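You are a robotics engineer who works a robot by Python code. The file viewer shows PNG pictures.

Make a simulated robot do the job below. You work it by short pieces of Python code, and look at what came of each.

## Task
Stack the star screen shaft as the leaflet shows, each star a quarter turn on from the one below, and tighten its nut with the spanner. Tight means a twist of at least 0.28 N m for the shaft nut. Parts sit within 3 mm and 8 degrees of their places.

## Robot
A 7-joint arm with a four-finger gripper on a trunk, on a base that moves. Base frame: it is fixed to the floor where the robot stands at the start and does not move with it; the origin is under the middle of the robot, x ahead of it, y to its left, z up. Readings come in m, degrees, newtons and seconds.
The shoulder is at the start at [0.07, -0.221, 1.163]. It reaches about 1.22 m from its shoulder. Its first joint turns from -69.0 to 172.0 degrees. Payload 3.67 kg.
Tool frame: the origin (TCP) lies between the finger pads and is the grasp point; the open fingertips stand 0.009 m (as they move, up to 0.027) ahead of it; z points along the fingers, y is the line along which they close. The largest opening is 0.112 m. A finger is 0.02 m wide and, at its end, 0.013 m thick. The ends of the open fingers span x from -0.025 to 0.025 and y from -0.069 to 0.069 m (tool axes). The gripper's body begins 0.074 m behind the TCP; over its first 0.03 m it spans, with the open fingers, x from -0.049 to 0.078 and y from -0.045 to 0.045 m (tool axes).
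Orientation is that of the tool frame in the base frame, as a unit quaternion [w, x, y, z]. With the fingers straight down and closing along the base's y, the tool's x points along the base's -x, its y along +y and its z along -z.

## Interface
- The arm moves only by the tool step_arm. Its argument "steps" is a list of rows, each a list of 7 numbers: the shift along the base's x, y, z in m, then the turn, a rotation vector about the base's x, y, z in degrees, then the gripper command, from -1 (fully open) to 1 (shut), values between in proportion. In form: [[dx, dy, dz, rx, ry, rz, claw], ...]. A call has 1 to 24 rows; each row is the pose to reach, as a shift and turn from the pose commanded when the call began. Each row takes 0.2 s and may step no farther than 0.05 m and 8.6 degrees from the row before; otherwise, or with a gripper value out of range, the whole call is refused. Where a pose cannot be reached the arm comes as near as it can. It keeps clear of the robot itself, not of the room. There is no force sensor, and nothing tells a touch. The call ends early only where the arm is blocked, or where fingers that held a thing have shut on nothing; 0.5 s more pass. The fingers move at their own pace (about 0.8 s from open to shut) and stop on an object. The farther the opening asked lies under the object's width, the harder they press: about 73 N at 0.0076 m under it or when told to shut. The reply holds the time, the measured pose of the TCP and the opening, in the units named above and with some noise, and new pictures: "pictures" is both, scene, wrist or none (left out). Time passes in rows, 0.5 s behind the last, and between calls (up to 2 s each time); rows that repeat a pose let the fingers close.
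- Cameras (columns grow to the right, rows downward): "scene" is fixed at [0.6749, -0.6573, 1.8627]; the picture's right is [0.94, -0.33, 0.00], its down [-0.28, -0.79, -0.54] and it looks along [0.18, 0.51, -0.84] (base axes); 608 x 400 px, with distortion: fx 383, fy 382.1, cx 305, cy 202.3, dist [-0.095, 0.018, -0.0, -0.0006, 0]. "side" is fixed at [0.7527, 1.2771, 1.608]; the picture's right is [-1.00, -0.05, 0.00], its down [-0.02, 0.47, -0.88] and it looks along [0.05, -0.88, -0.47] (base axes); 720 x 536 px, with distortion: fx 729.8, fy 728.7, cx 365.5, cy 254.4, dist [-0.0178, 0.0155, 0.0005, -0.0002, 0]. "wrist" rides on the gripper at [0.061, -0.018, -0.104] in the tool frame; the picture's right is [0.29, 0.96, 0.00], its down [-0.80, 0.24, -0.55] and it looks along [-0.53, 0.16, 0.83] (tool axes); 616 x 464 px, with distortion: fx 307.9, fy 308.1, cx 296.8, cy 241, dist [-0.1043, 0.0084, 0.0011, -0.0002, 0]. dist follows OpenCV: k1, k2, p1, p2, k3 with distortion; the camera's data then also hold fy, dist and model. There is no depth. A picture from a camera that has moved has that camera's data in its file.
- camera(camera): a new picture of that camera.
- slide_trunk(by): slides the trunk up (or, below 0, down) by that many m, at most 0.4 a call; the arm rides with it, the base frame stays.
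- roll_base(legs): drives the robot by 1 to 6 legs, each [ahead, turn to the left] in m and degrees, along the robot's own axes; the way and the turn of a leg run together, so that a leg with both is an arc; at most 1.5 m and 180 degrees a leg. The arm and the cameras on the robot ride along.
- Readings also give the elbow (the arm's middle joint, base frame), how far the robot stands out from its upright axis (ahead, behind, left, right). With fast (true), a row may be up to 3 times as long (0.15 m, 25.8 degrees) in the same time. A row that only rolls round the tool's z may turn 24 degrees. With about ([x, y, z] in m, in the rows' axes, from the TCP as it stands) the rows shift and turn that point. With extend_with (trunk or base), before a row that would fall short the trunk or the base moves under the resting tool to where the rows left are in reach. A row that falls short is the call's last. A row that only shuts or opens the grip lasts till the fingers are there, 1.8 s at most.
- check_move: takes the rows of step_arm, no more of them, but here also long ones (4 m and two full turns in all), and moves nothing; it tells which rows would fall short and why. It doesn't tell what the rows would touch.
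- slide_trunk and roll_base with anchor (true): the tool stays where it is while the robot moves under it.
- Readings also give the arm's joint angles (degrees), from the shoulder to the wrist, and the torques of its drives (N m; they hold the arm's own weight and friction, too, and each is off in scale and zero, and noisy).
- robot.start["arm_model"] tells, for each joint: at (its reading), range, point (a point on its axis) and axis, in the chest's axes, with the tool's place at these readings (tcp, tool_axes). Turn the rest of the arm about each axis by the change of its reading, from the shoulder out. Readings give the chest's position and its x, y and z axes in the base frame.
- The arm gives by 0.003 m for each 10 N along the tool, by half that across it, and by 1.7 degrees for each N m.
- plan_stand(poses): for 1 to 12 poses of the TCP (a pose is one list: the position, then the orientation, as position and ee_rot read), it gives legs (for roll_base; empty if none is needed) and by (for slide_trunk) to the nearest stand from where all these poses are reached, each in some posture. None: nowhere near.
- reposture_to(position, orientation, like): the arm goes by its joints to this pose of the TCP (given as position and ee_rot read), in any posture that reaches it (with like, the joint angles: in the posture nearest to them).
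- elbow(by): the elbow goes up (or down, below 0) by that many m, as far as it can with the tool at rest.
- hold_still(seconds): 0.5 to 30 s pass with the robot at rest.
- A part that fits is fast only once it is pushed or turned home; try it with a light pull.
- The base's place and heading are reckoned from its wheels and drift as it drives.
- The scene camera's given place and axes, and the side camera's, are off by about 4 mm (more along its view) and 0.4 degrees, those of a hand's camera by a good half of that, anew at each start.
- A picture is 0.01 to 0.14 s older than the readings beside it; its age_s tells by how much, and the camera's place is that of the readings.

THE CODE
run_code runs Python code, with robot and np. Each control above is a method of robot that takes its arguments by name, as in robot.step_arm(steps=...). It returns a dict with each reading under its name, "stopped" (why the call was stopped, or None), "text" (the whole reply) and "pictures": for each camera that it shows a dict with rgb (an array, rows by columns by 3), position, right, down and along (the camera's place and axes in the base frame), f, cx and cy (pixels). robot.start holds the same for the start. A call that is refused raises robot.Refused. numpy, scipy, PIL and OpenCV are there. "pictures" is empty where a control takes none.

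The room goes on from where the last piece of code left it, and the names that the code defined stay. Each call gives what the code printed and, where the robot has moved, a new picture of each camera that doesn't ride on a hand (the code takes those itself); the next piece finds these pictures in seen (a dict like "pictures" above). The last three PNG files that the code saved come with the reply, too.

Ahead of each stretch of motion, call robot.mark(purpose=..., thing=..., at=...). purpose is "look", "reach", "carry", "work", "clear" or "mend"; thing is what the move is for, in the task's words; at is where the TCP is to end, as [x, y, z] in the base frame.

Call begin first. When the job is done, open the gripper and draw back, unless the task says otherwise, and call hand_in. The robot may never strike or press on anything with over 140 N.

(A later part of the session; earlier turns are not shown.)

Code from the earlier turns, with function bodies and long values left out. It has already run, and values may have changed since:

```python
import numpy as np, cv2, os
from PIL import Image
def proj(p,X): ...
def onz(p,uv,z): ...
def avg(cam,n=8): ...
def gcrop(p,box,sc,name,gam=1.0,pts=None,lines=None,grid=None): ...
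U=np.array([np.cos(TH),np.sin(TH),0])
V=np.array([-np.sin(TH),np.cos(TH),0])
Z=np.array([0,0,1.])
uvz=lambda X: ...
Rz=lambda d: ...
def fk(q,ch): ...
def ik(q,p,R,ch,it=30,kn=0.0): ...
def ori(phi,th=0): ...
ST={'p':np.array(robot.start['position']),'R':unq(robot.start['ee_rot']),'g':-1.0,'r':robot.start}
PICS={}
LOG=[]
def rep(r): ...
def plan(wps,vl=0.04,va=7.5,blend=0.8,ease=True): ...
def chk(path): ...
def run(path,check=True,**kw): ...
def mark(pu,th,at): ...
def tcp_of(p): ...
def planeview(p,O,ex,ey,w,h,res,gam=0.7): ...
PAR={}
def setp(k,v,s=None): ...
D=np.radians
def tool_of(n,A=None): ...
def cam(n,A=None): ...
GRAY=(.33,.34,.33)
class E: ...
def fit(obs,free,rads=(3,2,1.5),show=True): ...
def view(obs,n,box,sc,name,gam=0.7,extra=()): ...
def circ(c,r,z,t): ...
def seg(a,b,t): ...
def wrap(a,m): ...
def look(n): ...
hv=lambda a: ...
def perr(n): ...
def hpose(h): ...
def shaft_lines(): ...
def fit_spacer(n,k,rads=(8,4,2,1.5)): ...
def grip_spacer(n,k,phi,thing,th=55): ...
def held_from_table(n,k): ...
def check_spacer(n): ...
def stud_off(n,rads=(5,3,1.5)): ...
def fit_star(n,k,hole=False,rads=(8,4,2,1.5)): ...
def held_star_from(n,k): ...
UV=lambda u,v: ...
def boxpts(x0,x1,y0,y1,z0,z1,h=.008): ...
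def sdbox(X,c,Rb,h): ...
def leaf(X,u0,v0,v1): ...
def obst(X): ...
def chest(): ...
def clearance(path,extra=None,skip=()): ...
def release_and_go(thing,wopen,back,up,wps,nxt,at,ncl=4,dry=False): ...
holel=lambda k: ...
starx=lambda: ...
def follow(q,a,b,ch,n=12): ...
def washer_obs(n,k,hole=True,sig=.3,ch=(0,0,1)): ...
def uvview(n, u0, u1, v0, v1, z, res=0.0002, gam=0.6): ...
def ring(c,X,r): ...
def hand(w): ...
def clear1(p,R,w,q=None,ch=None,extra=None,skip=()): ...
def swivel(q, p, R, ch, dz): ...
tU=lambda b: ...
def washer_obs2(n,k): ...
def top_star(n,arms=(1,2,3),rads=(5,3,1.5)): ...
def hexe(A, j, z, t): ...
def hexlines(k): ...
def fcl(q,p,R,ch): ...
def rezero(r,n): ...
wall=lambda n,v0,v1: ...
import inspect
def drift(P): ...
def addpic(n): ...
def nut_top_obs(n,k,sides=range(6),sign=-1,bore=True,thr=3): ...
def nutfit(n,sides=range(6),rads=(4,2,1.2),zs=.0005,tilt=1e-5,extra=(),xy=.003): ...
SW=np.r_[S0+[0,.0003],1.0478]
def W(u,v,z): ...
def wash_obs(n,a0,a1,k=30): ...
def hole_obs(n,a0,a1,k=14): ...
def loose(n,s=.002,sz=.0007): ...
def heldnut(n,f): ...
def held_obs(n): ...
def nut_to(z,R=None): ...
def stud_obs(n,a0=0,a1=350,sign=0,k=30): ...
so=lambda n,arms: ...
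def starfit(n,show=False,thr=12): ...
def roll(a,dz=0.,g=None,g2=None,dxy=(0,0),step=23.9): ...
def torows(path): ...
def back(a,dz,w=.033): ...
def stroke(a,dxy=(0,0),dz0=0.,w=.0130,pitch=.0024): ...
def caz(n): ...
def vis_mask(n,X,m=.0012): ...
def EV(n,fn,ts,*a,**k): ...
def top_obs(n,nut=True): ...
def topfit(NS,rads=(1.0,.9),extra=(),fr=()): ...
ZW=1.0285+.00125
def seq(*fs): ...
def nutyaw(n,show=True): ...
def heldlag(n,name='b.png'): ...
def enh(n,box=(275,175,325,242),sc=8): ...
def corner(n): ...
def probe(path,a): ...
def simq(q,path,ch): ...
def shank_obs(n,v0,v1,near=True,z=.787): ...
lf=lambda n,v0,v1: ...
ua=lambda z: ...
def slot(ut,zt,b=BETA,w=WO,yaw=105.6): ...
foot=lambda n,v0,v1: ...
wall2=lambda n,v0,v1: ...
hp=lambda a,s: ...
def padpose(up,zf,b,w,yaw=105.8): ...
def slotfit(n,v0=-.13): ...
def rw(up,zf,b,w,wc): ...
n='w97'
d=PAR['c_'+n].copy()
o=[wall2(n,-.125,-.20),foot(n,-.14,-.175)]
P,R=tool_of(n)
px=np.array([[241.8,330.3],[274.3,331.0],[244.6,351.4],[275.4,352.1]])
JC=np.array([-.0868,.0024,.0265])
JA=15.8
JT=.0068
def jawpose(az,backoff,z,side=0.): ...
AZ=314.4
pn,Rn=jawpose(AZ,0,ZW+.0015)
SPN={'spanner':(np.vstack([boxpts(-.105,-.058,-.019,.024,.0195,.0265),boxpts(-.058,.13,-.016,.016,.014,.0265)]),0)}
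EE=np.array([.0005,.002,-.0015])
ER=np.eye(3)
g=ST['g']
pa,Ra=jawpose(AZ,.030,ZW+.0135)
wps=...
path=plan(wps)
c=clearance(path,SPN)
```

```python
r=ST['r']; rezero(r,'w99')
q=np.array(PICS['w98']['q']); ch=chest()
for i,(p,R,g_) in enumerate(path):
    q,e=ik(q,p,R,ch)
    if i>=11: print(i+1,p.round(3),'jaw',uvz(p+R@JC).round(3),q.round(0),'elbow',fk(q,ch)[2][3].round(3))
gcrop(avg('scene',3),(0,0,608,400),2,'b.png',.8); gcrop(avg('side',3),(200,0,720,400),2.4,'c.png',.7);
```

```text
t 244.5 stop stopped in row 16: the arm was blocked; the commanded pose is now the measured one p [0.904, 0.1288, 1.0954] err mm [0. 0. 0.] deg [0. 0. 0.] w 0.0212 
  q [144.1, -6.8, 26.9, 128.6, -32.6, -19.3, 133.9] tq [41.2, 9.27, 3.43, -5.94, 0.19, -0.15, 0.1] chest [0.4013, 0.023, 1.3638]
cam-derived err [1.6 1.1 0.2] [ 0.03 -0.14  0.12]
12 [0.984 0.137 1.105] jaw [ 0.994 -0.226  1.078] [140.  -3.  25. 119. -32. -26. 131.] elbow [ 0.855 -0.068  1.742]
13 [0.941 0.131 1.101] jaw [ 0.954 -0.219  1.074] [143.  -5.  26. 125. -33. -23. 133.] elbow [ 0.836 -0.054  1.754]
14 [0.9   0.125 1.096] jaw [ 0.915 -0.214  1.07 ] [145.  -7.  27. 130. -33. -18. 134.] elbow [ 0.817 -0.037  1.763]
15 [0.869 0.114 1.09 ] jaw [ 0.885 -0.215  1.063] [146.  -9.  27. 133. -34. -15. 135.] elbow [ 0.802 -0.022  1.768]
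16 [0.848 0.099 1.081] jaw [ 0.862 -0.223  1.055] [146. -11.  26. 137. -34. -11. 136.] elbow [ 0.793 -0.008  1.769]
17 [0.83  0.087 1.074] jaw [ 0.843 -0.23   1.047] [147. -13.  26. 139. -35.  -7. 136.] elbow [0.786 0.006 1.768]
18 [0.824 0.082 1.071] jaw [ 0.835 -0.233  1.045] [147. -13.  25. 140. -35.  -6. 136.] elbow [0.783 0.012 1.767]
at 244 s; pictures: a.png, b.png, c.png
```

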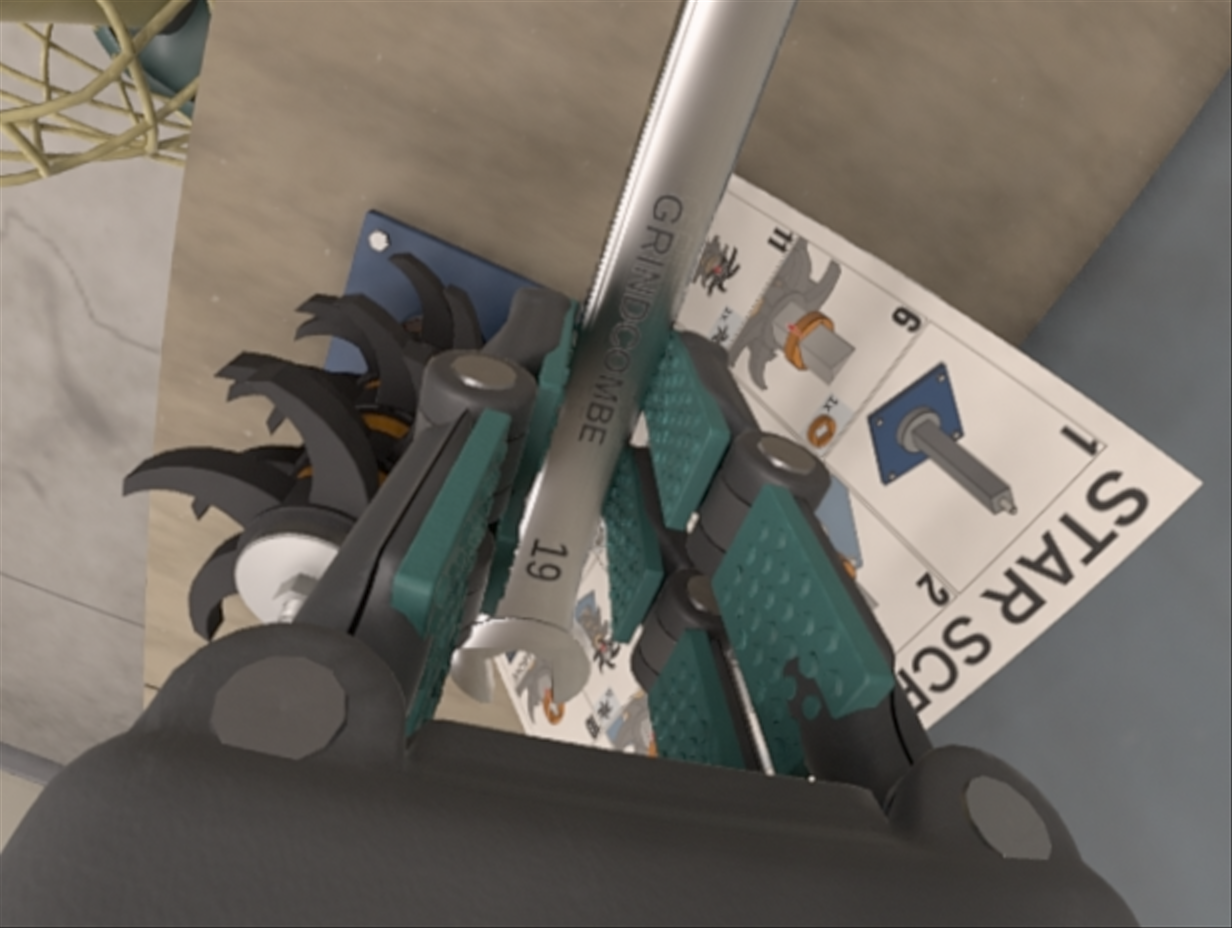

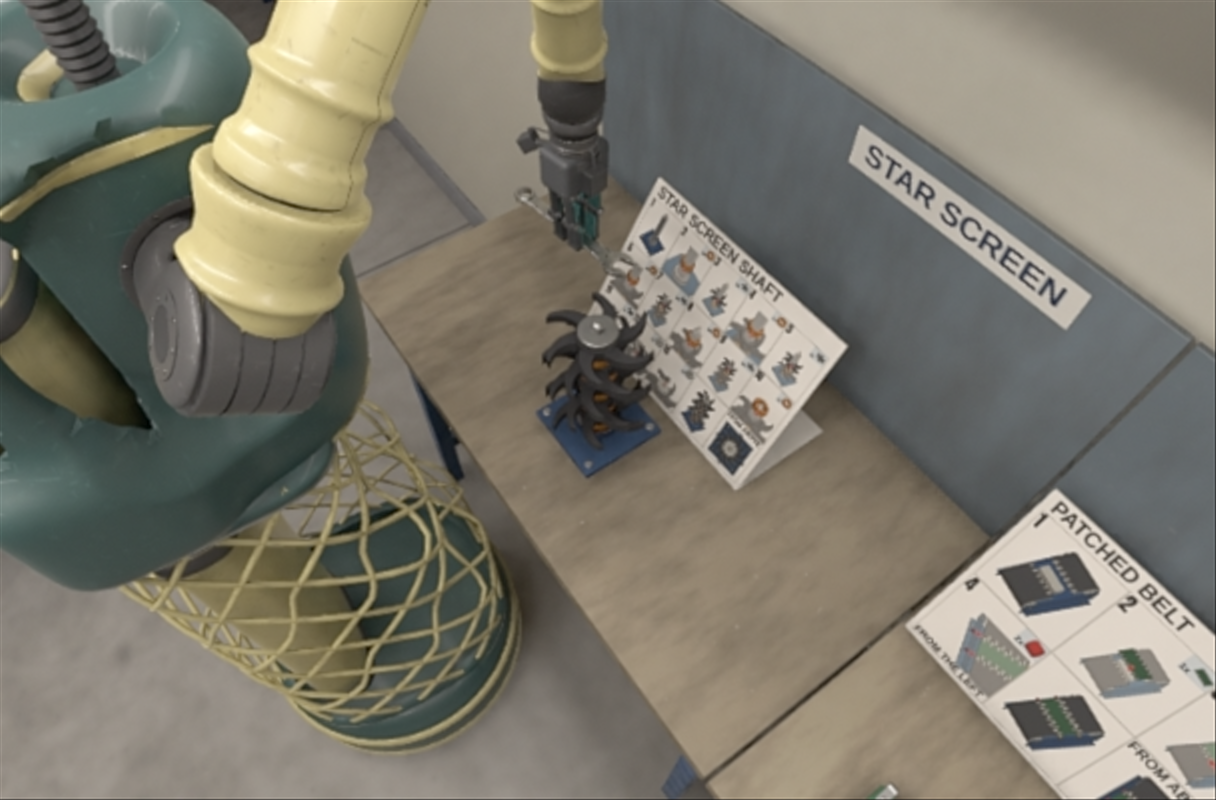

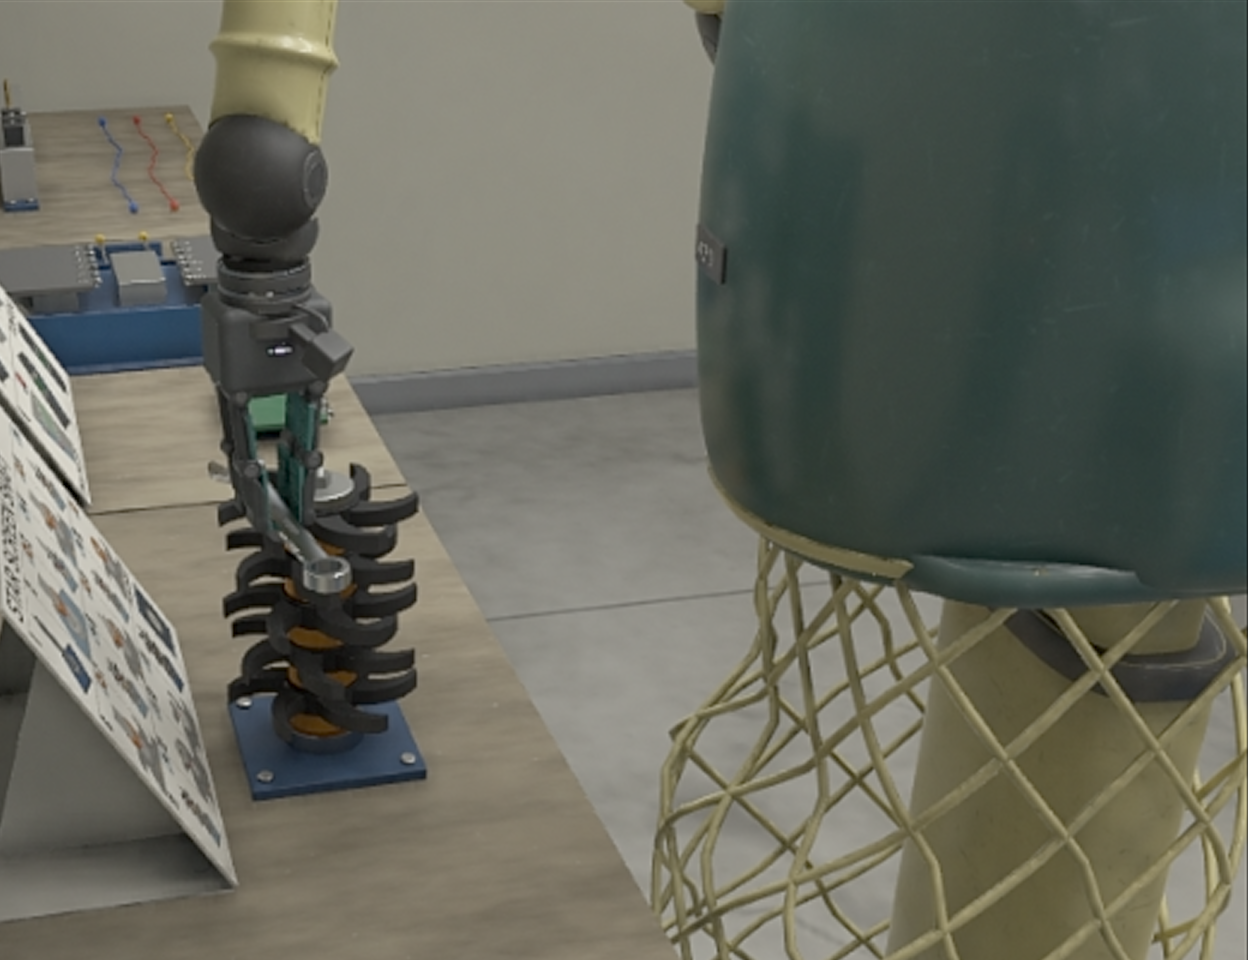

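```python
def gfeat(L):
    q=np.array(L['joint angles']); ch=(np.array(L['chest position']),np.array(L['chest axes']).T); P,R,pts,ax=fk(q,ch)
    X=[(2,pts[2]),(3,pts[3]),(4,pts[4]),(4,pts[5]),(6,P)]
    return np.array([[np.cross(ax[i],x-pts[i])[2] if i<=j else 0 for j,x in X] for i in range(7)])
LL=[L for L in LOG if not 180<L['clock']<225.5][:-2]; F=np.array([gfeat(L) for L in LL]); T_=np.array([L['joint torques'] for L in LL]); GC=[]
for i in range(7):
    A=np.c_[F[:,i],np.ones(len(F))]; c=np.linalg.solve(A.T@A+1e-4*np.eye(6),A.T@T_[:,i]); GC.append(c); print(i+1,(A@c-T_[:,i]).std().round(2),end='; ')
GC=np.array(GC); resid=lambda L:np.array(L['joint torques'])-(np.c_[gfeat(L),np.ones(7)]*GC).sum(1)
print(); 
for L in LOG[-8:]: print(L['clock'],resid(L).round(2))
print('min q2 so far',sorted([(L['joint angles'][1],L['joint angles'][0],round(L['elbow'][2],2)) for L in LOG])[:8],'max elbow',sorted([L['elbow'][::-1] for L in LOG])[-5:])
q=np.array(ST['r']['joint angles']); ch=chest()
for s in np.linspace(0,1,15): c2=(ch[0]-[0,0,.2*s],ch[1]); q,_=ik(q,ST['p'],ST['R'],c2)
for e in (0,-.015,-.03,-.05):
    q1=swivel(q,ST['p'],ST['R'],c2,e); q2,_,_=follow(q1,(ST['p'],ST['R']),(pa,Ra),c2); b=jawpose(AZ,0,ZW+.0015); q3,_,_=follow(q2,(pa,Ra),b,c2); q4,_,_=follow(q3,b,jawpose(AZ-20,0,ZW+.0015),c2); print(e,q1.round(0),q2.round(0),q4.round(0))
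```

```text
1 1.13; 2 0.56; 3 0.84; 4 0.75; 5 0.16; 6 0.23; 7 0.09; 
235.0 [ 0.24 -0.52  0.    0.05 -0.06  0.14  0.16]
235.9 [ 0.68  0.01 -0.36 -0.12 -0.07  0.15 -0.02]
236.9 [ 0.08  0.67  0.07 -0.79  0.08  0.19 -0.16]
238.6 [-0.23 -0.57 -0.05 -0.48  0.11  0.01 -0.09]
239.6 [-0.33 -0.38 -0.63 -0.7  -0.02 -0.12 -0.  ]
241.1 [ 1.3   0.22  0.35 -0.08 -0.09  0.07  0.05]
244.5 [ 4.88  1.12  0.73 -0.26  0.15 -0.14 -0.04]
244.5 [ 4.88  1.12  0.73 -0.26  0.15 -0.14 -0.04]
min q2 so far [(-16.0, 128.9, 1.45), (-15.7, 124.7, 1.42), (-15.2, 103.1, 1.25), (-14.4, 97.4, 1.2), (-6.8, 144.1, 1.76), (-6.8, 144.1, 1.76), (-6.7, 106.9, 1.48), (-6.6, 166.1, 1.65)] max elbow [[1.6649, -0.1663, 0.6443], [1.6665, -0.1774, 0.6469], [1.6669, -0.1719, 0.6448], [1.7626, -0.0367, 0.82], [1.7626, -0.0367, 0.82]]
0 [159.   8.  36. 126. -26. -44. 129.] [164.  10.  37. 138. -29. -38. 131.] [163.   7.  30. 135. -24. -36. 140.]
-0.015 [156.  11.  39. 126. -32. -47. 135.] [161.  13.  40. 138. -35. -40. 137.] [161.  10.  32. 135. -31. -38. 147.]
-0.03 [154.  14.  42. 126. -37. -49. 139.] [158.  16.  42. 138. -40. -43. 142.] [158.  14.  35. 135. -37. -40. 153.]
-0.05 [150.  18.  46. 126. -43. -53. 145.] [155.  20.  46. 138. -46. -47. 148.] [155.  18.  39. 135. -44. -44. 159.]
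at 244 s; pictures: none, as the robot has not moved
```

```python
mark('mend','spanner',ST['p'])
r=robot.slide_trunk(by=-.20,anchor=True); rep(r); look('w100'); print(r['elbow'],resid(LOG[-1]).round(2)); print(r['text'][-300:])
```

```text
t 248.1 stop None p [0.9035, 0.1284, 1.0968] err mm [-2.1 -1.5  1.2] deg [ 0.   -0.02 -0.12] w 0.0212 
  q [159.3, 7.7, 36.1, 125.7, -25.9, -44.6, 128.6] tq [30.32, 4.93, 4.62, -12.46, -0.06, 0.11, 0.17] chest [0.4012, 0.0225, 1.1645]
cam-derived err [ 0.5 -0.6  1.4] [-0.07  0.07 -0.1 ]
[0.7287, -0.1866, 1.6382] [ 0.24 -0.03 -0.42 -0.49 -0.1   0.12  0.03]
 0.11, 0.17]
elbow: [0.7287, -0.1866, 1.6382]
trunk travel left (down, up): [-0.611, 0.229]
robot x, y, heading: [0.4028, 0.0214, 11.3]
stands out: [0.584, 0.28, 0.3, 0.36]
chest position: [0.4012, 0.0225, 1.1645]
chest axes: [[0.98, 0.1991, -0.0002], [-0.1991, 0.98, 0.0003], [0.0002, -0.0002, 1.0]]
at 248 s; pictures: scene, side, a.png
```

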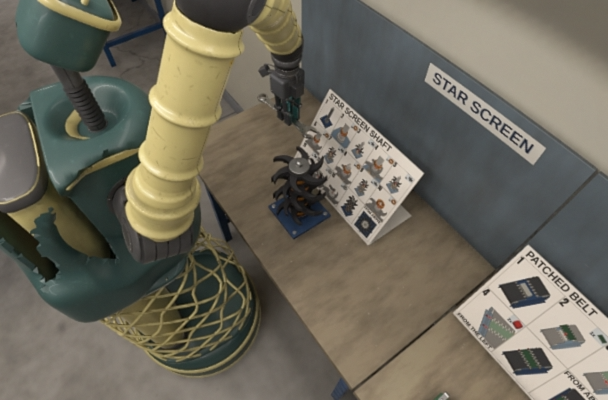

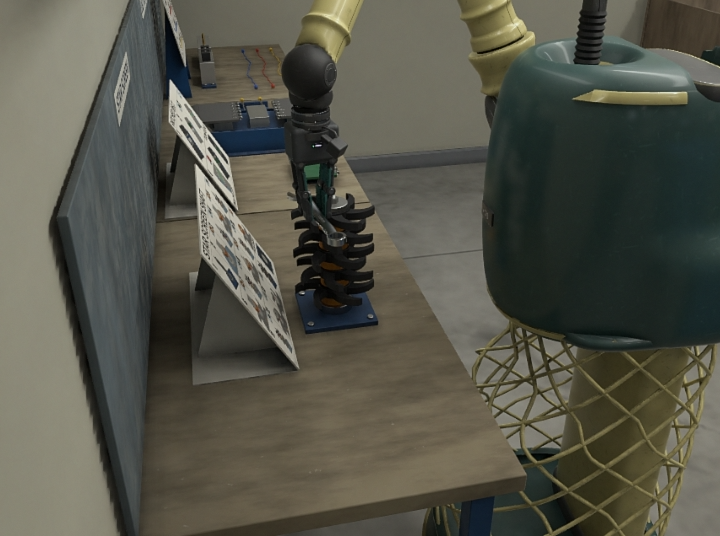

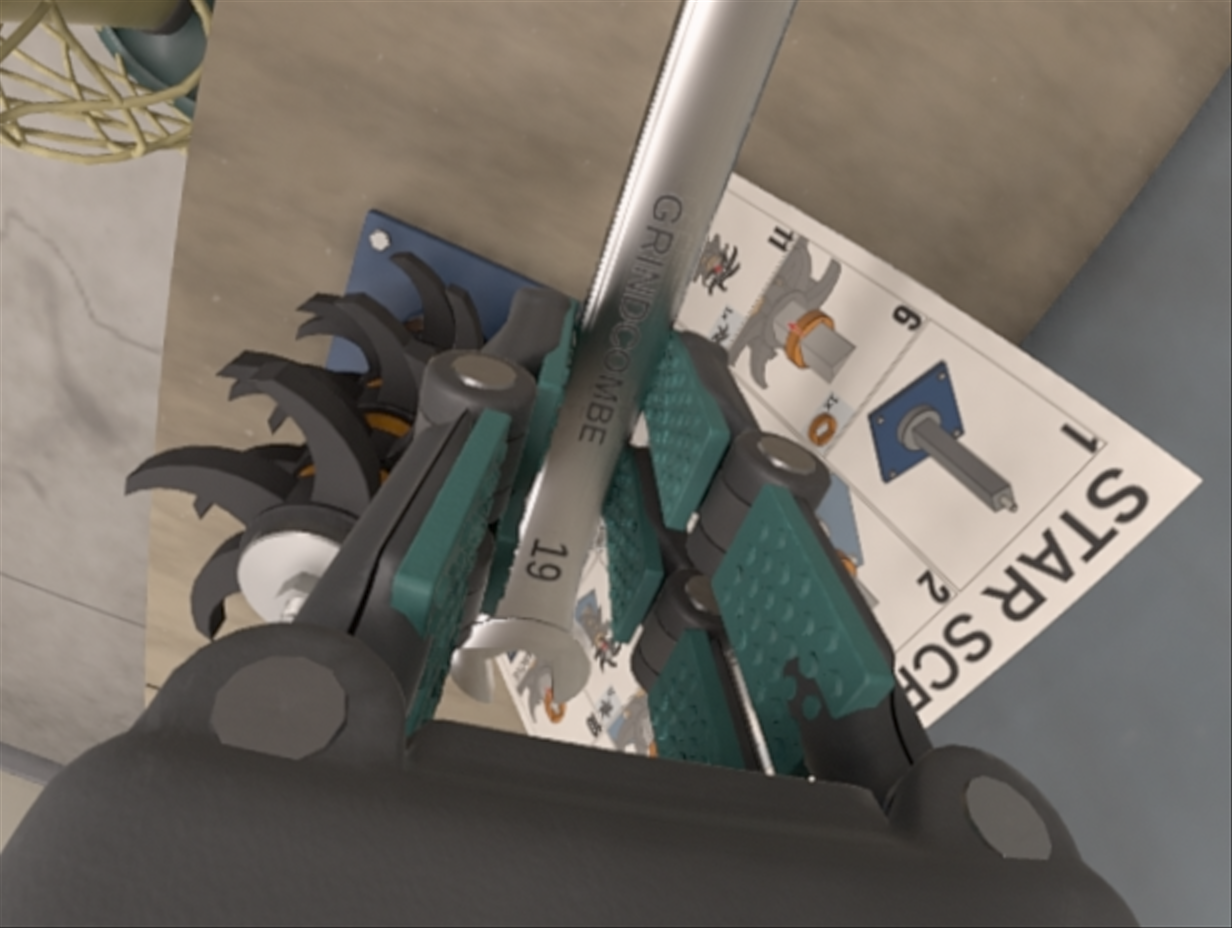

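```python
n='w100'; loose(n,.003,.001)
o=[E(n,lambda A,t:circ(SW[:2]+A['wb'][:2],A['wb'][2],ZW-A['wb'][3],t),D(np.linspace(70,260,30)),GRAY,-1,15)]; fit(o,['c_'+n],rads=(6,3,1.5)); print(perr(n)[0])
EE=perr(n)[0]; pa,Ra=jawpose(AZ,.030,ZW+.0135)
path=plan([(W(.86,-.128,1.088),ori(117),g,.028),(pa,Ra,g,.02)]); c=clearance(path,SPN); assert min(v[0] for v in c.values())>.005
mark('carry','spanner',jawpose(AZ,0,ZW+.0015)[0]); r=run(path); look('w101'); gcrop(PICS['w101'],(200,280,330,385),9,'b.png',.8,grid=10); print(r['elbow'],resid(LOG[-1]).round(2))
PICS['SD26']=avg('side',6); gcrop(PICS['SD26'],(300,165,420,250),9,'c.png',.7,grid=20);
```

```text
rms 0.94 31
  c_w100 [-0.63, 1.56, -1.06, 0.4, -0.03, 3.14] +- [0.16, 0.87, 0.77, 0.85, 0.87, 0.87]
[-0.0001  0.001   0.0004]
{'leaf': (0.1524, 'spanner', 0), 'nb': (0.6084, 'spanner', 0), 'wall': (0.2805, 'body', 0), 'shaft': (0.0069, 'spanner', 5), 'stack': (0.0199, 'spanner', 5)} [164.   9.  37. 138. -29. -37. 130.]
t 249.9 stop None p [0.822, 0.0821, 1.0702] err mm [-2.2 -0.9  0.8] deg [-0.02 -0.26  0.22] w 0.0212 
  q [164.6, 9.0, 36.4, 138.4, -27.7, -37.3, 129.7] tq [24.25, 4.2, 4.11, -11.31, -0.01, -0.06, 0.16] chest [0.4009, 0.0226, 1.1647]
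cam-derived err [-0.2 -0.7  1.1] [-0.   -0.15  0.09]
[0.6873, -0.2031, 1.6558] [ 0.16  0.23  0.22 -0.89 -0.04 -0.06  0.02]
at 250 s; pictures: scene, side, a.png, b.png, c.png
```

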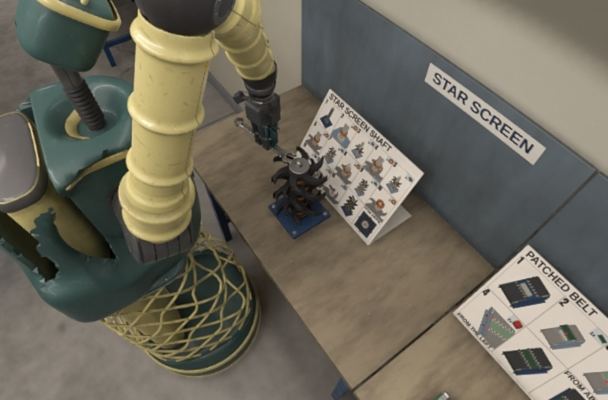

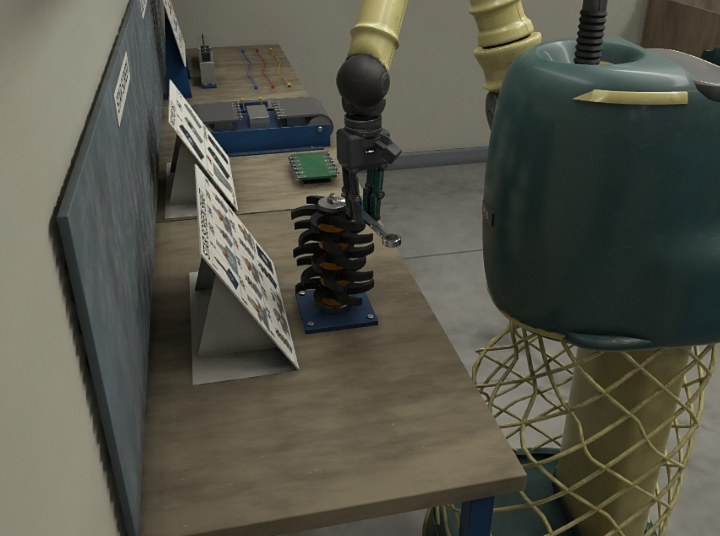

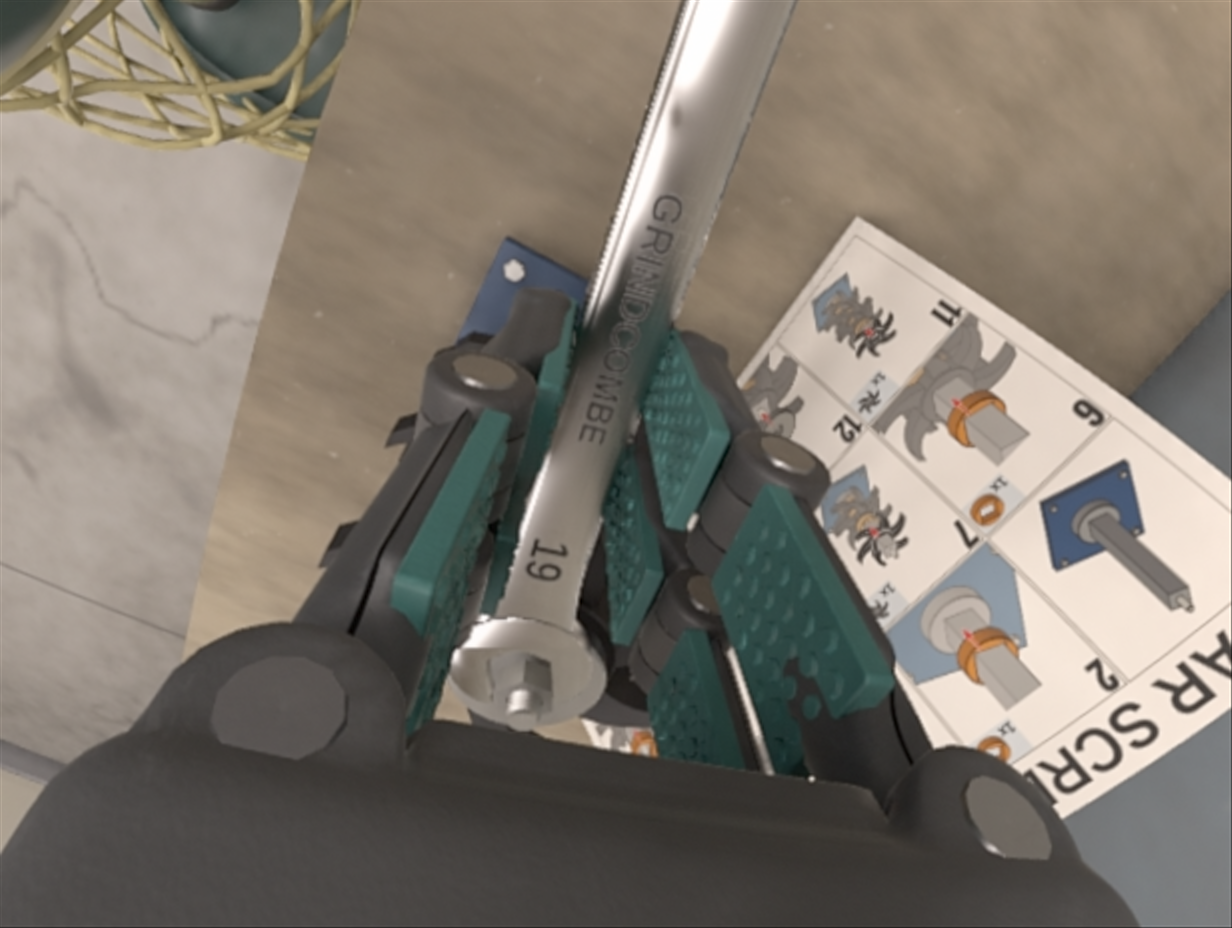

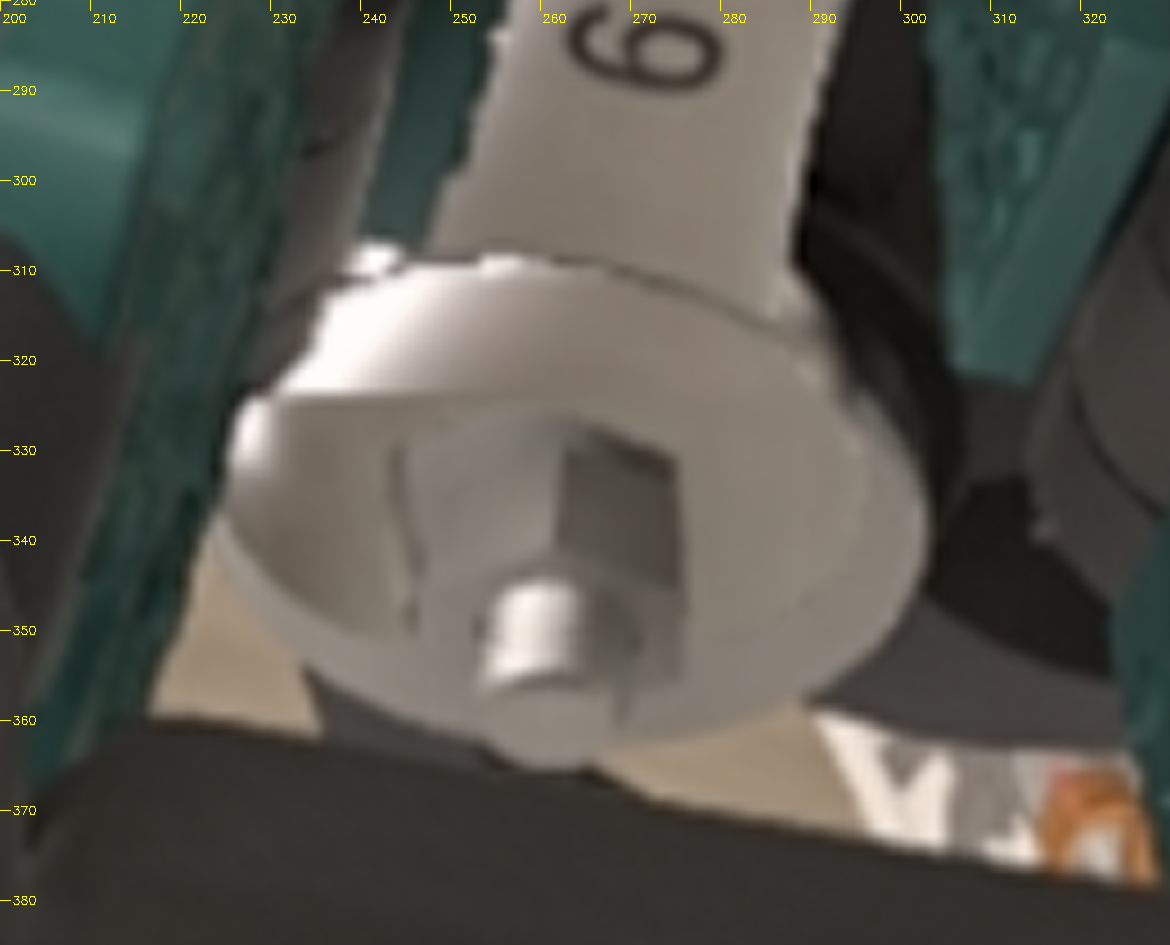

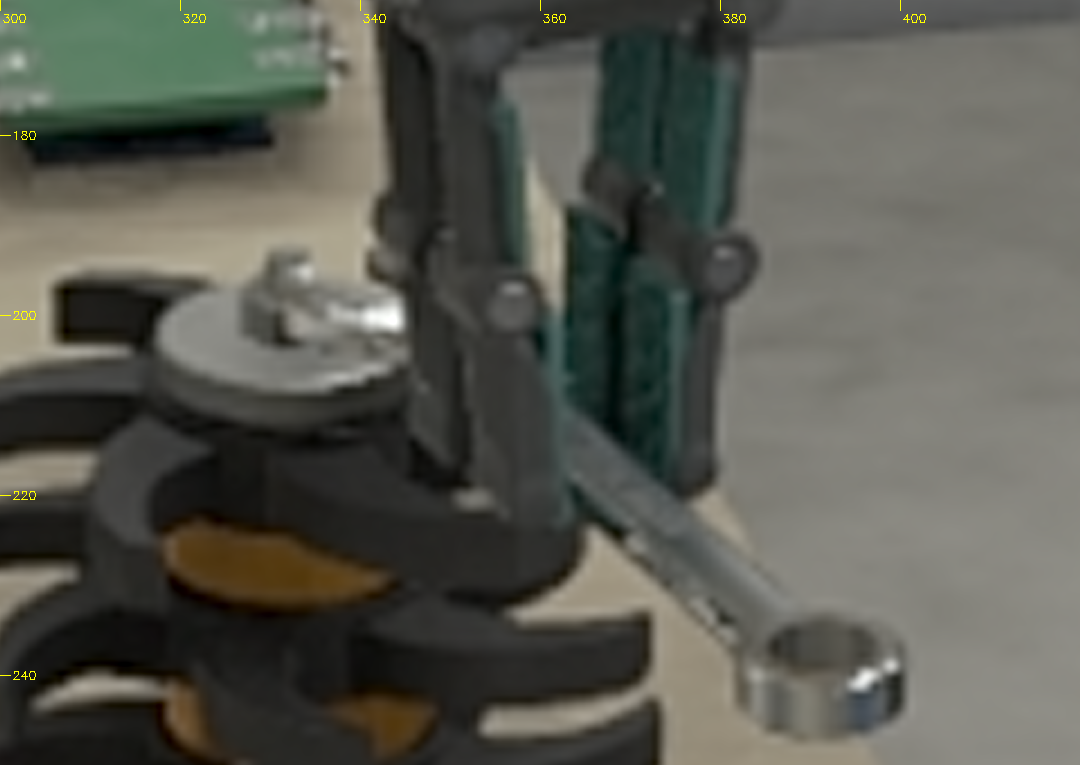

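```python
setp('ny',[D(14.4)],[D(1)]); NZ0=1.0295
def nb(f): return lambda A,t:f(A,t)@Rz(np.degrees(A['ny'][0])).T+np.r_[SW[:2],NZ0]
def jawlines(n):
    P,R=tool_of(n); d=np.array([-np.cos(D(JA)),np.sin(D(JA)),0]); s=np.array([-d[1],d[0],0]); pts=np.array([JC+d*a+s*b for a,b in((.0147,.0097),(-.0055,.0097),(-.0105,0),(-.0055,-.0097),(.0147,-.0097))])
    return [(pts-[0,0,JT])@R.T+P,pts@R.T+P]
def nutlines(): return [nb(lambda A,t:hexe(A,j,z,t))(PAR,np.array([0,1.])) for j in range(6) for z in(0,.0096)]+[circ(SW,.005,1.0473,np.linspace(0,6.3,30))]
def jawrel(n):
    P,R=tool_of(n); d=R@np.array([-np.cos(D(JA)),np.sin(D(JA)),0]); az=np.degrees(np.arctan2(d[1],d[0])); c=P+R@JC-SW
    print(n,'jaw az %.2f (nut-jaw %.2f) backoff %.2f side %.2f above washer %.2f'%(az%360,wrap(np.degrees(PAR['ny'][0])-az,60),-c@hv(az)*1e3,c@hv(az+90)*1e3,((P+R@JC)[2]-ZW)*1e3),'perr',(perr(n)[0]*1e3).round(2),'pitch',np.degrees(np.arcsin(R[2,:2])).round(2))
n='w101'; addpic(n); loose(n,.003,.0008)
o=[E(n,lambda A,t:circ(SW[:2]+A['wb'][:2],A['wb'][2]-.0003,ZW-.0007,t),D(np.linspace(-12,60,12)),GRAY,-1,10),
   E(n,lambda A,t:circ(SW[:2]+A['wb'][:2],A['wb'][2]-.0006,ZW-.0004,t),D(np.linspace(262,290,6)),GRAY,-1,8),
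   E(n,nb(lambda A,t:seg(.01097*hv(120),.01097*hv(120)+.0096*Z,t)),np.linspace(.15,.85,8),GRAY,0,6),
   E(n,lambda A,t:circ(SW,.005,1.0473,t),D(np.linspace(120,180,6)),GRAY,1,8),
   E(n,nb(lambda A,t:hexe(A,1,.0096,t)),np.linspace(.15,.85,7),GRAY,0,3)]
fit(o,['c_'+n],rads=(4,2,1.2)); view(o,n,(210,300,320,380),11,'b.png',extra=nutlines()+jawlines(n)[:1]); jawrel(n)
gcrop(PICS[n],(235,320,290,370),18,'c.png',1.3,grid=10);
```

```text
rms 0.58 36
  c_w101 [0.98, 0.32, -0.85, -0.14, -0.04, 3.08] +- [0.38, 0.44, 0.42, 0.84, 0.86, 0.87]
w101 jaw az 314.66 (nut-jaw -0.26) backoff 28.23 side 0.33 above washer 13.55 perr [ 0.82 -0.36  0.27] pitch [-0.08  0.13]
at 250 s; pictures: b.png, c.png
```

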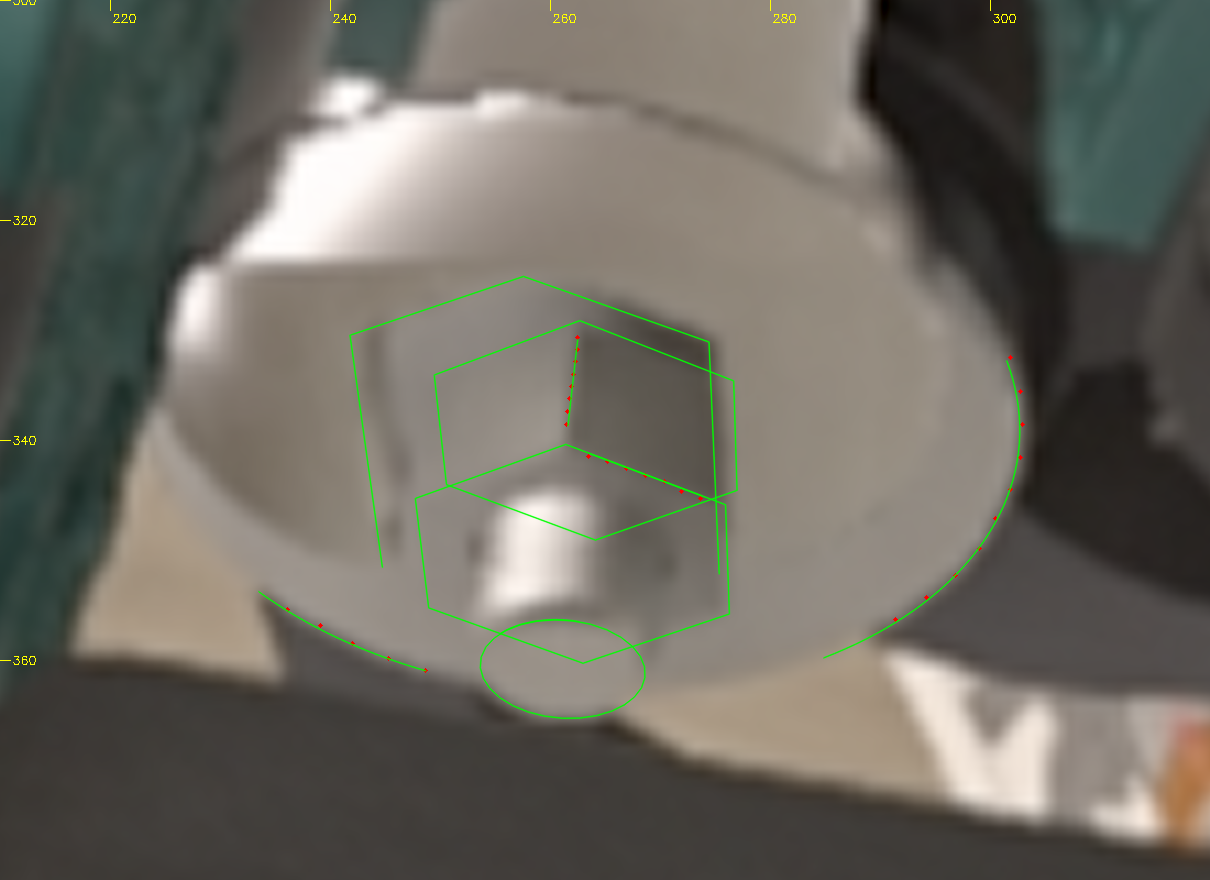

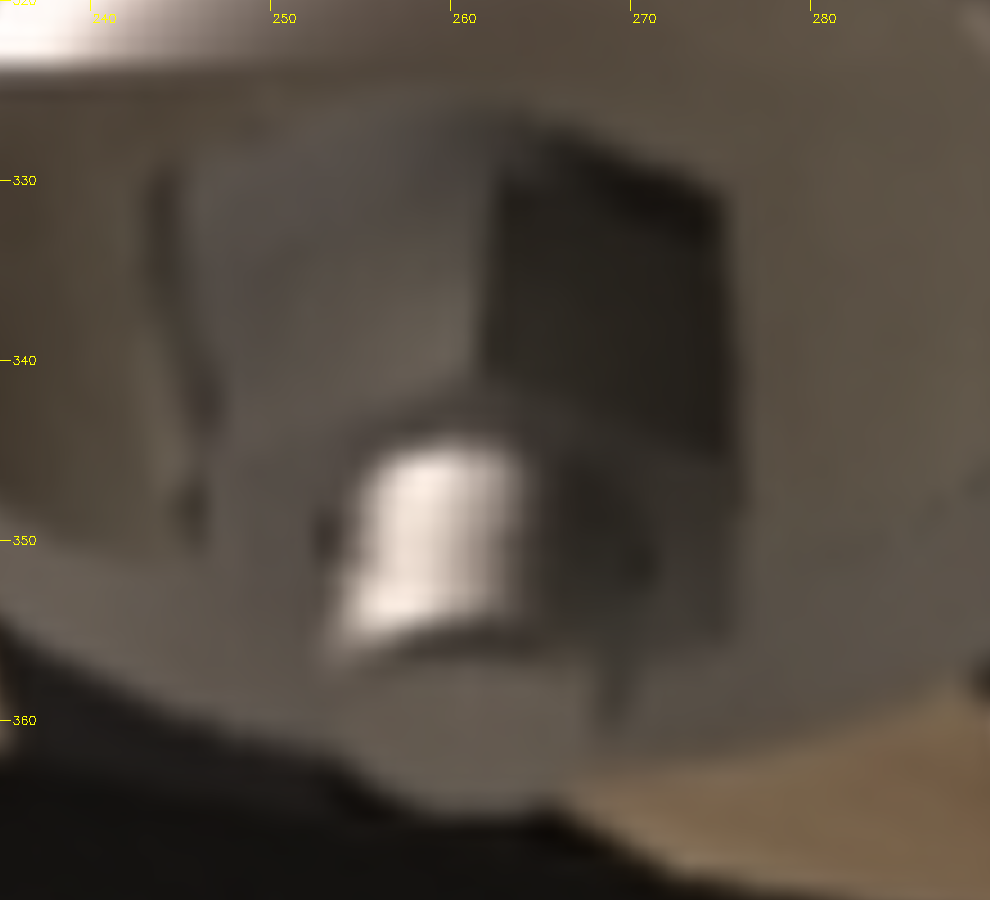

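```python
JC0=JC.copy(); JA0=JA
def toolview(n,x0,x1,y0,y1,z,res=.0001):
    P,R=tool_of(n); return planeview(cam(n),P+R@[x0,y0,z],R[:,0],R[:,1],x1-x0,y1-y0,res,1.0)[...,0].astype(np.float32)
def span_shift(n,ref='w98'):
    global JC,JA
    def f(n):
        a=np.log(toolview(n,-.056,.056,-.008,.008,.0205)+8); return cv2.morphologyEx(a,cv2.MORPH_BLACKHAT,np.ones((21,21),np.uint8))
    A_,B_=f(ref),f(n); out=[]
    for x0,x1 in((-.052,-.033),(-.006,.012),(.012,.030),(.030,.052)):
        i0,i1=int((x0+.056)*1e4),int((x1+.056)*1e4); m=cv2.matchTemplate(B_[:,i0-25:i1+25],A_[30:-30,i0:i1],cv2.TM_CCOEFF_NORMED); m=cv2.resize(m,None,fx=5,fy=5,interpolation=cv2.INTER_CUBIC); _,v_,_,l=cv2.minMaxLoc(m); out.append([(x0+x1)/2,((l[0]-2)/5-25)*1e-4,((l[1]-2)/5-30)*1e-4,v_])
    out=np.array(out); k,c=np.polyfit(out[:,0],out[:,2],1); JC=JC0+[out[:,1].mean(),k*JC0[0]+c,0]; JA=JA0-np.degrees(k)
    print('spanner in hand: dx',(out[:,1]*1e3).round(2),'dy',(out[:,2]*1e3).round(2),'q',out[:,3].round(2),'yaw %.2f jaw dy %.2f'%(-np.degrees(k),(JC-JC0)[1]*1e3))
for n in('w97','w99','w100','w101'): span_shift(n)
jawrel('w101')
```

```text
spanner in hand: dx [0.02 0.02 0.04 0.02] dy [-0.04  0.04  0.06  0.08] q [1.   1.   0.98 0.98] yaw -0.08 jaw dy -0.10
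spanner in hand: dx [-0.02 -0.02 -2.24  0.  ] dy [ 0.04 -0.04 -0.04 -0.06] q [0.99 0.97 0.37 0.92] yaw 0.07 jaw dy 0.09
spanner in hand: dx [-0.04 -0.04 -2.24  0.  ] dy [ 0.04 -0.04 -0.06 -0.06] q [0.99 0.97 0.34 0.87] yaw 0.07 jaw dy 0.09
spanner in hand: dx [-0.04 -0.04 -2.26  0.02] dy [ 0.06 -0.04 -0.06 -0.06] q [0.99 0.94 0.34 0.72] yaw 0.09 jaw dy 0.12
w101 jaw az 314.75 (nut-jaw -0.35) backoff 27.64 side 0.32 above washer 13.55 perr [ 0.82 -0.36  0.27] pitch [-0.08  0.13]
at 250 s; pictures: none, as the robot has not moved
```

```python
exec(inspect.getsource(span_shift).replace('out[:,1].mean()','np.median(out[:,1])'))
span_shift('w101'); EE,ER=perr('w101')
path=[(*jawpose(AZ,.027,ZW+.007),g),(*jawpose(AZ,.025,ZW+.0025),g),(*jawpose(AZ,.0228,ZW+.0016),g)]
r=run(path); n='w102'; look(n); span_shift(n); print(resid(LOG[-1]).round(2)); loose(n,.003,.0008); PAR['c_'+n][:3]=PICS[n]['Pc']+EE-tcp_of(PICS[n])[0]
view([],n,(210,300,320,380),11,'b.png',extra=nutlines()+jawlines(n)[:1]+[circ(SW[:2]+PAR['wb'][:2],.0287,ZW-.0007,np.linspace(0,6.3,60))]); gcrop(PICS[n],(225,315,310,375),14,'c.png',1.1,grid=10);
```

```text
spanner in hand: dx [-0.04 -0.04 -2.26  0.02] dy [ 0.06 -0.04 -0.06 -0.06] q [0.99 0.94 0.34 0.72] yaw 0.09 jaw dy 0.12
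t 250.8 stop None p [0.827, 0.0777, 1.057] err mm [-1.3 -1.5 -0.6] deg [ 0.03 -0.31 -0.26] w 0.0212 
  q [163.3, 8.8, 35.4, 138.8, -29.4, -35.9, 130.7] tq [25.71, 4.12, 5.04, -10.26, -0.06, -0.05, 0.31] chest [0.4009, 0.0227, 1.1641]
cam-derived err [ 0.6 -0.1  0.8] [ 0.02 -0.33 -0.1 ]
spanner in hand: dx [-0.04 -0.04 -2.26  0.02] dy [ 0.06 -0.04 -0.1  -0.06] q [0.99 0.95 0.32 0.73] yaw 0.10 jaw dy 0.12
[ 0.87  0.26  1.07 -0.35 -0.09 -0.04  0.17]
at 251 s; pictures: scene, side, a.png, b.png, c.png
```

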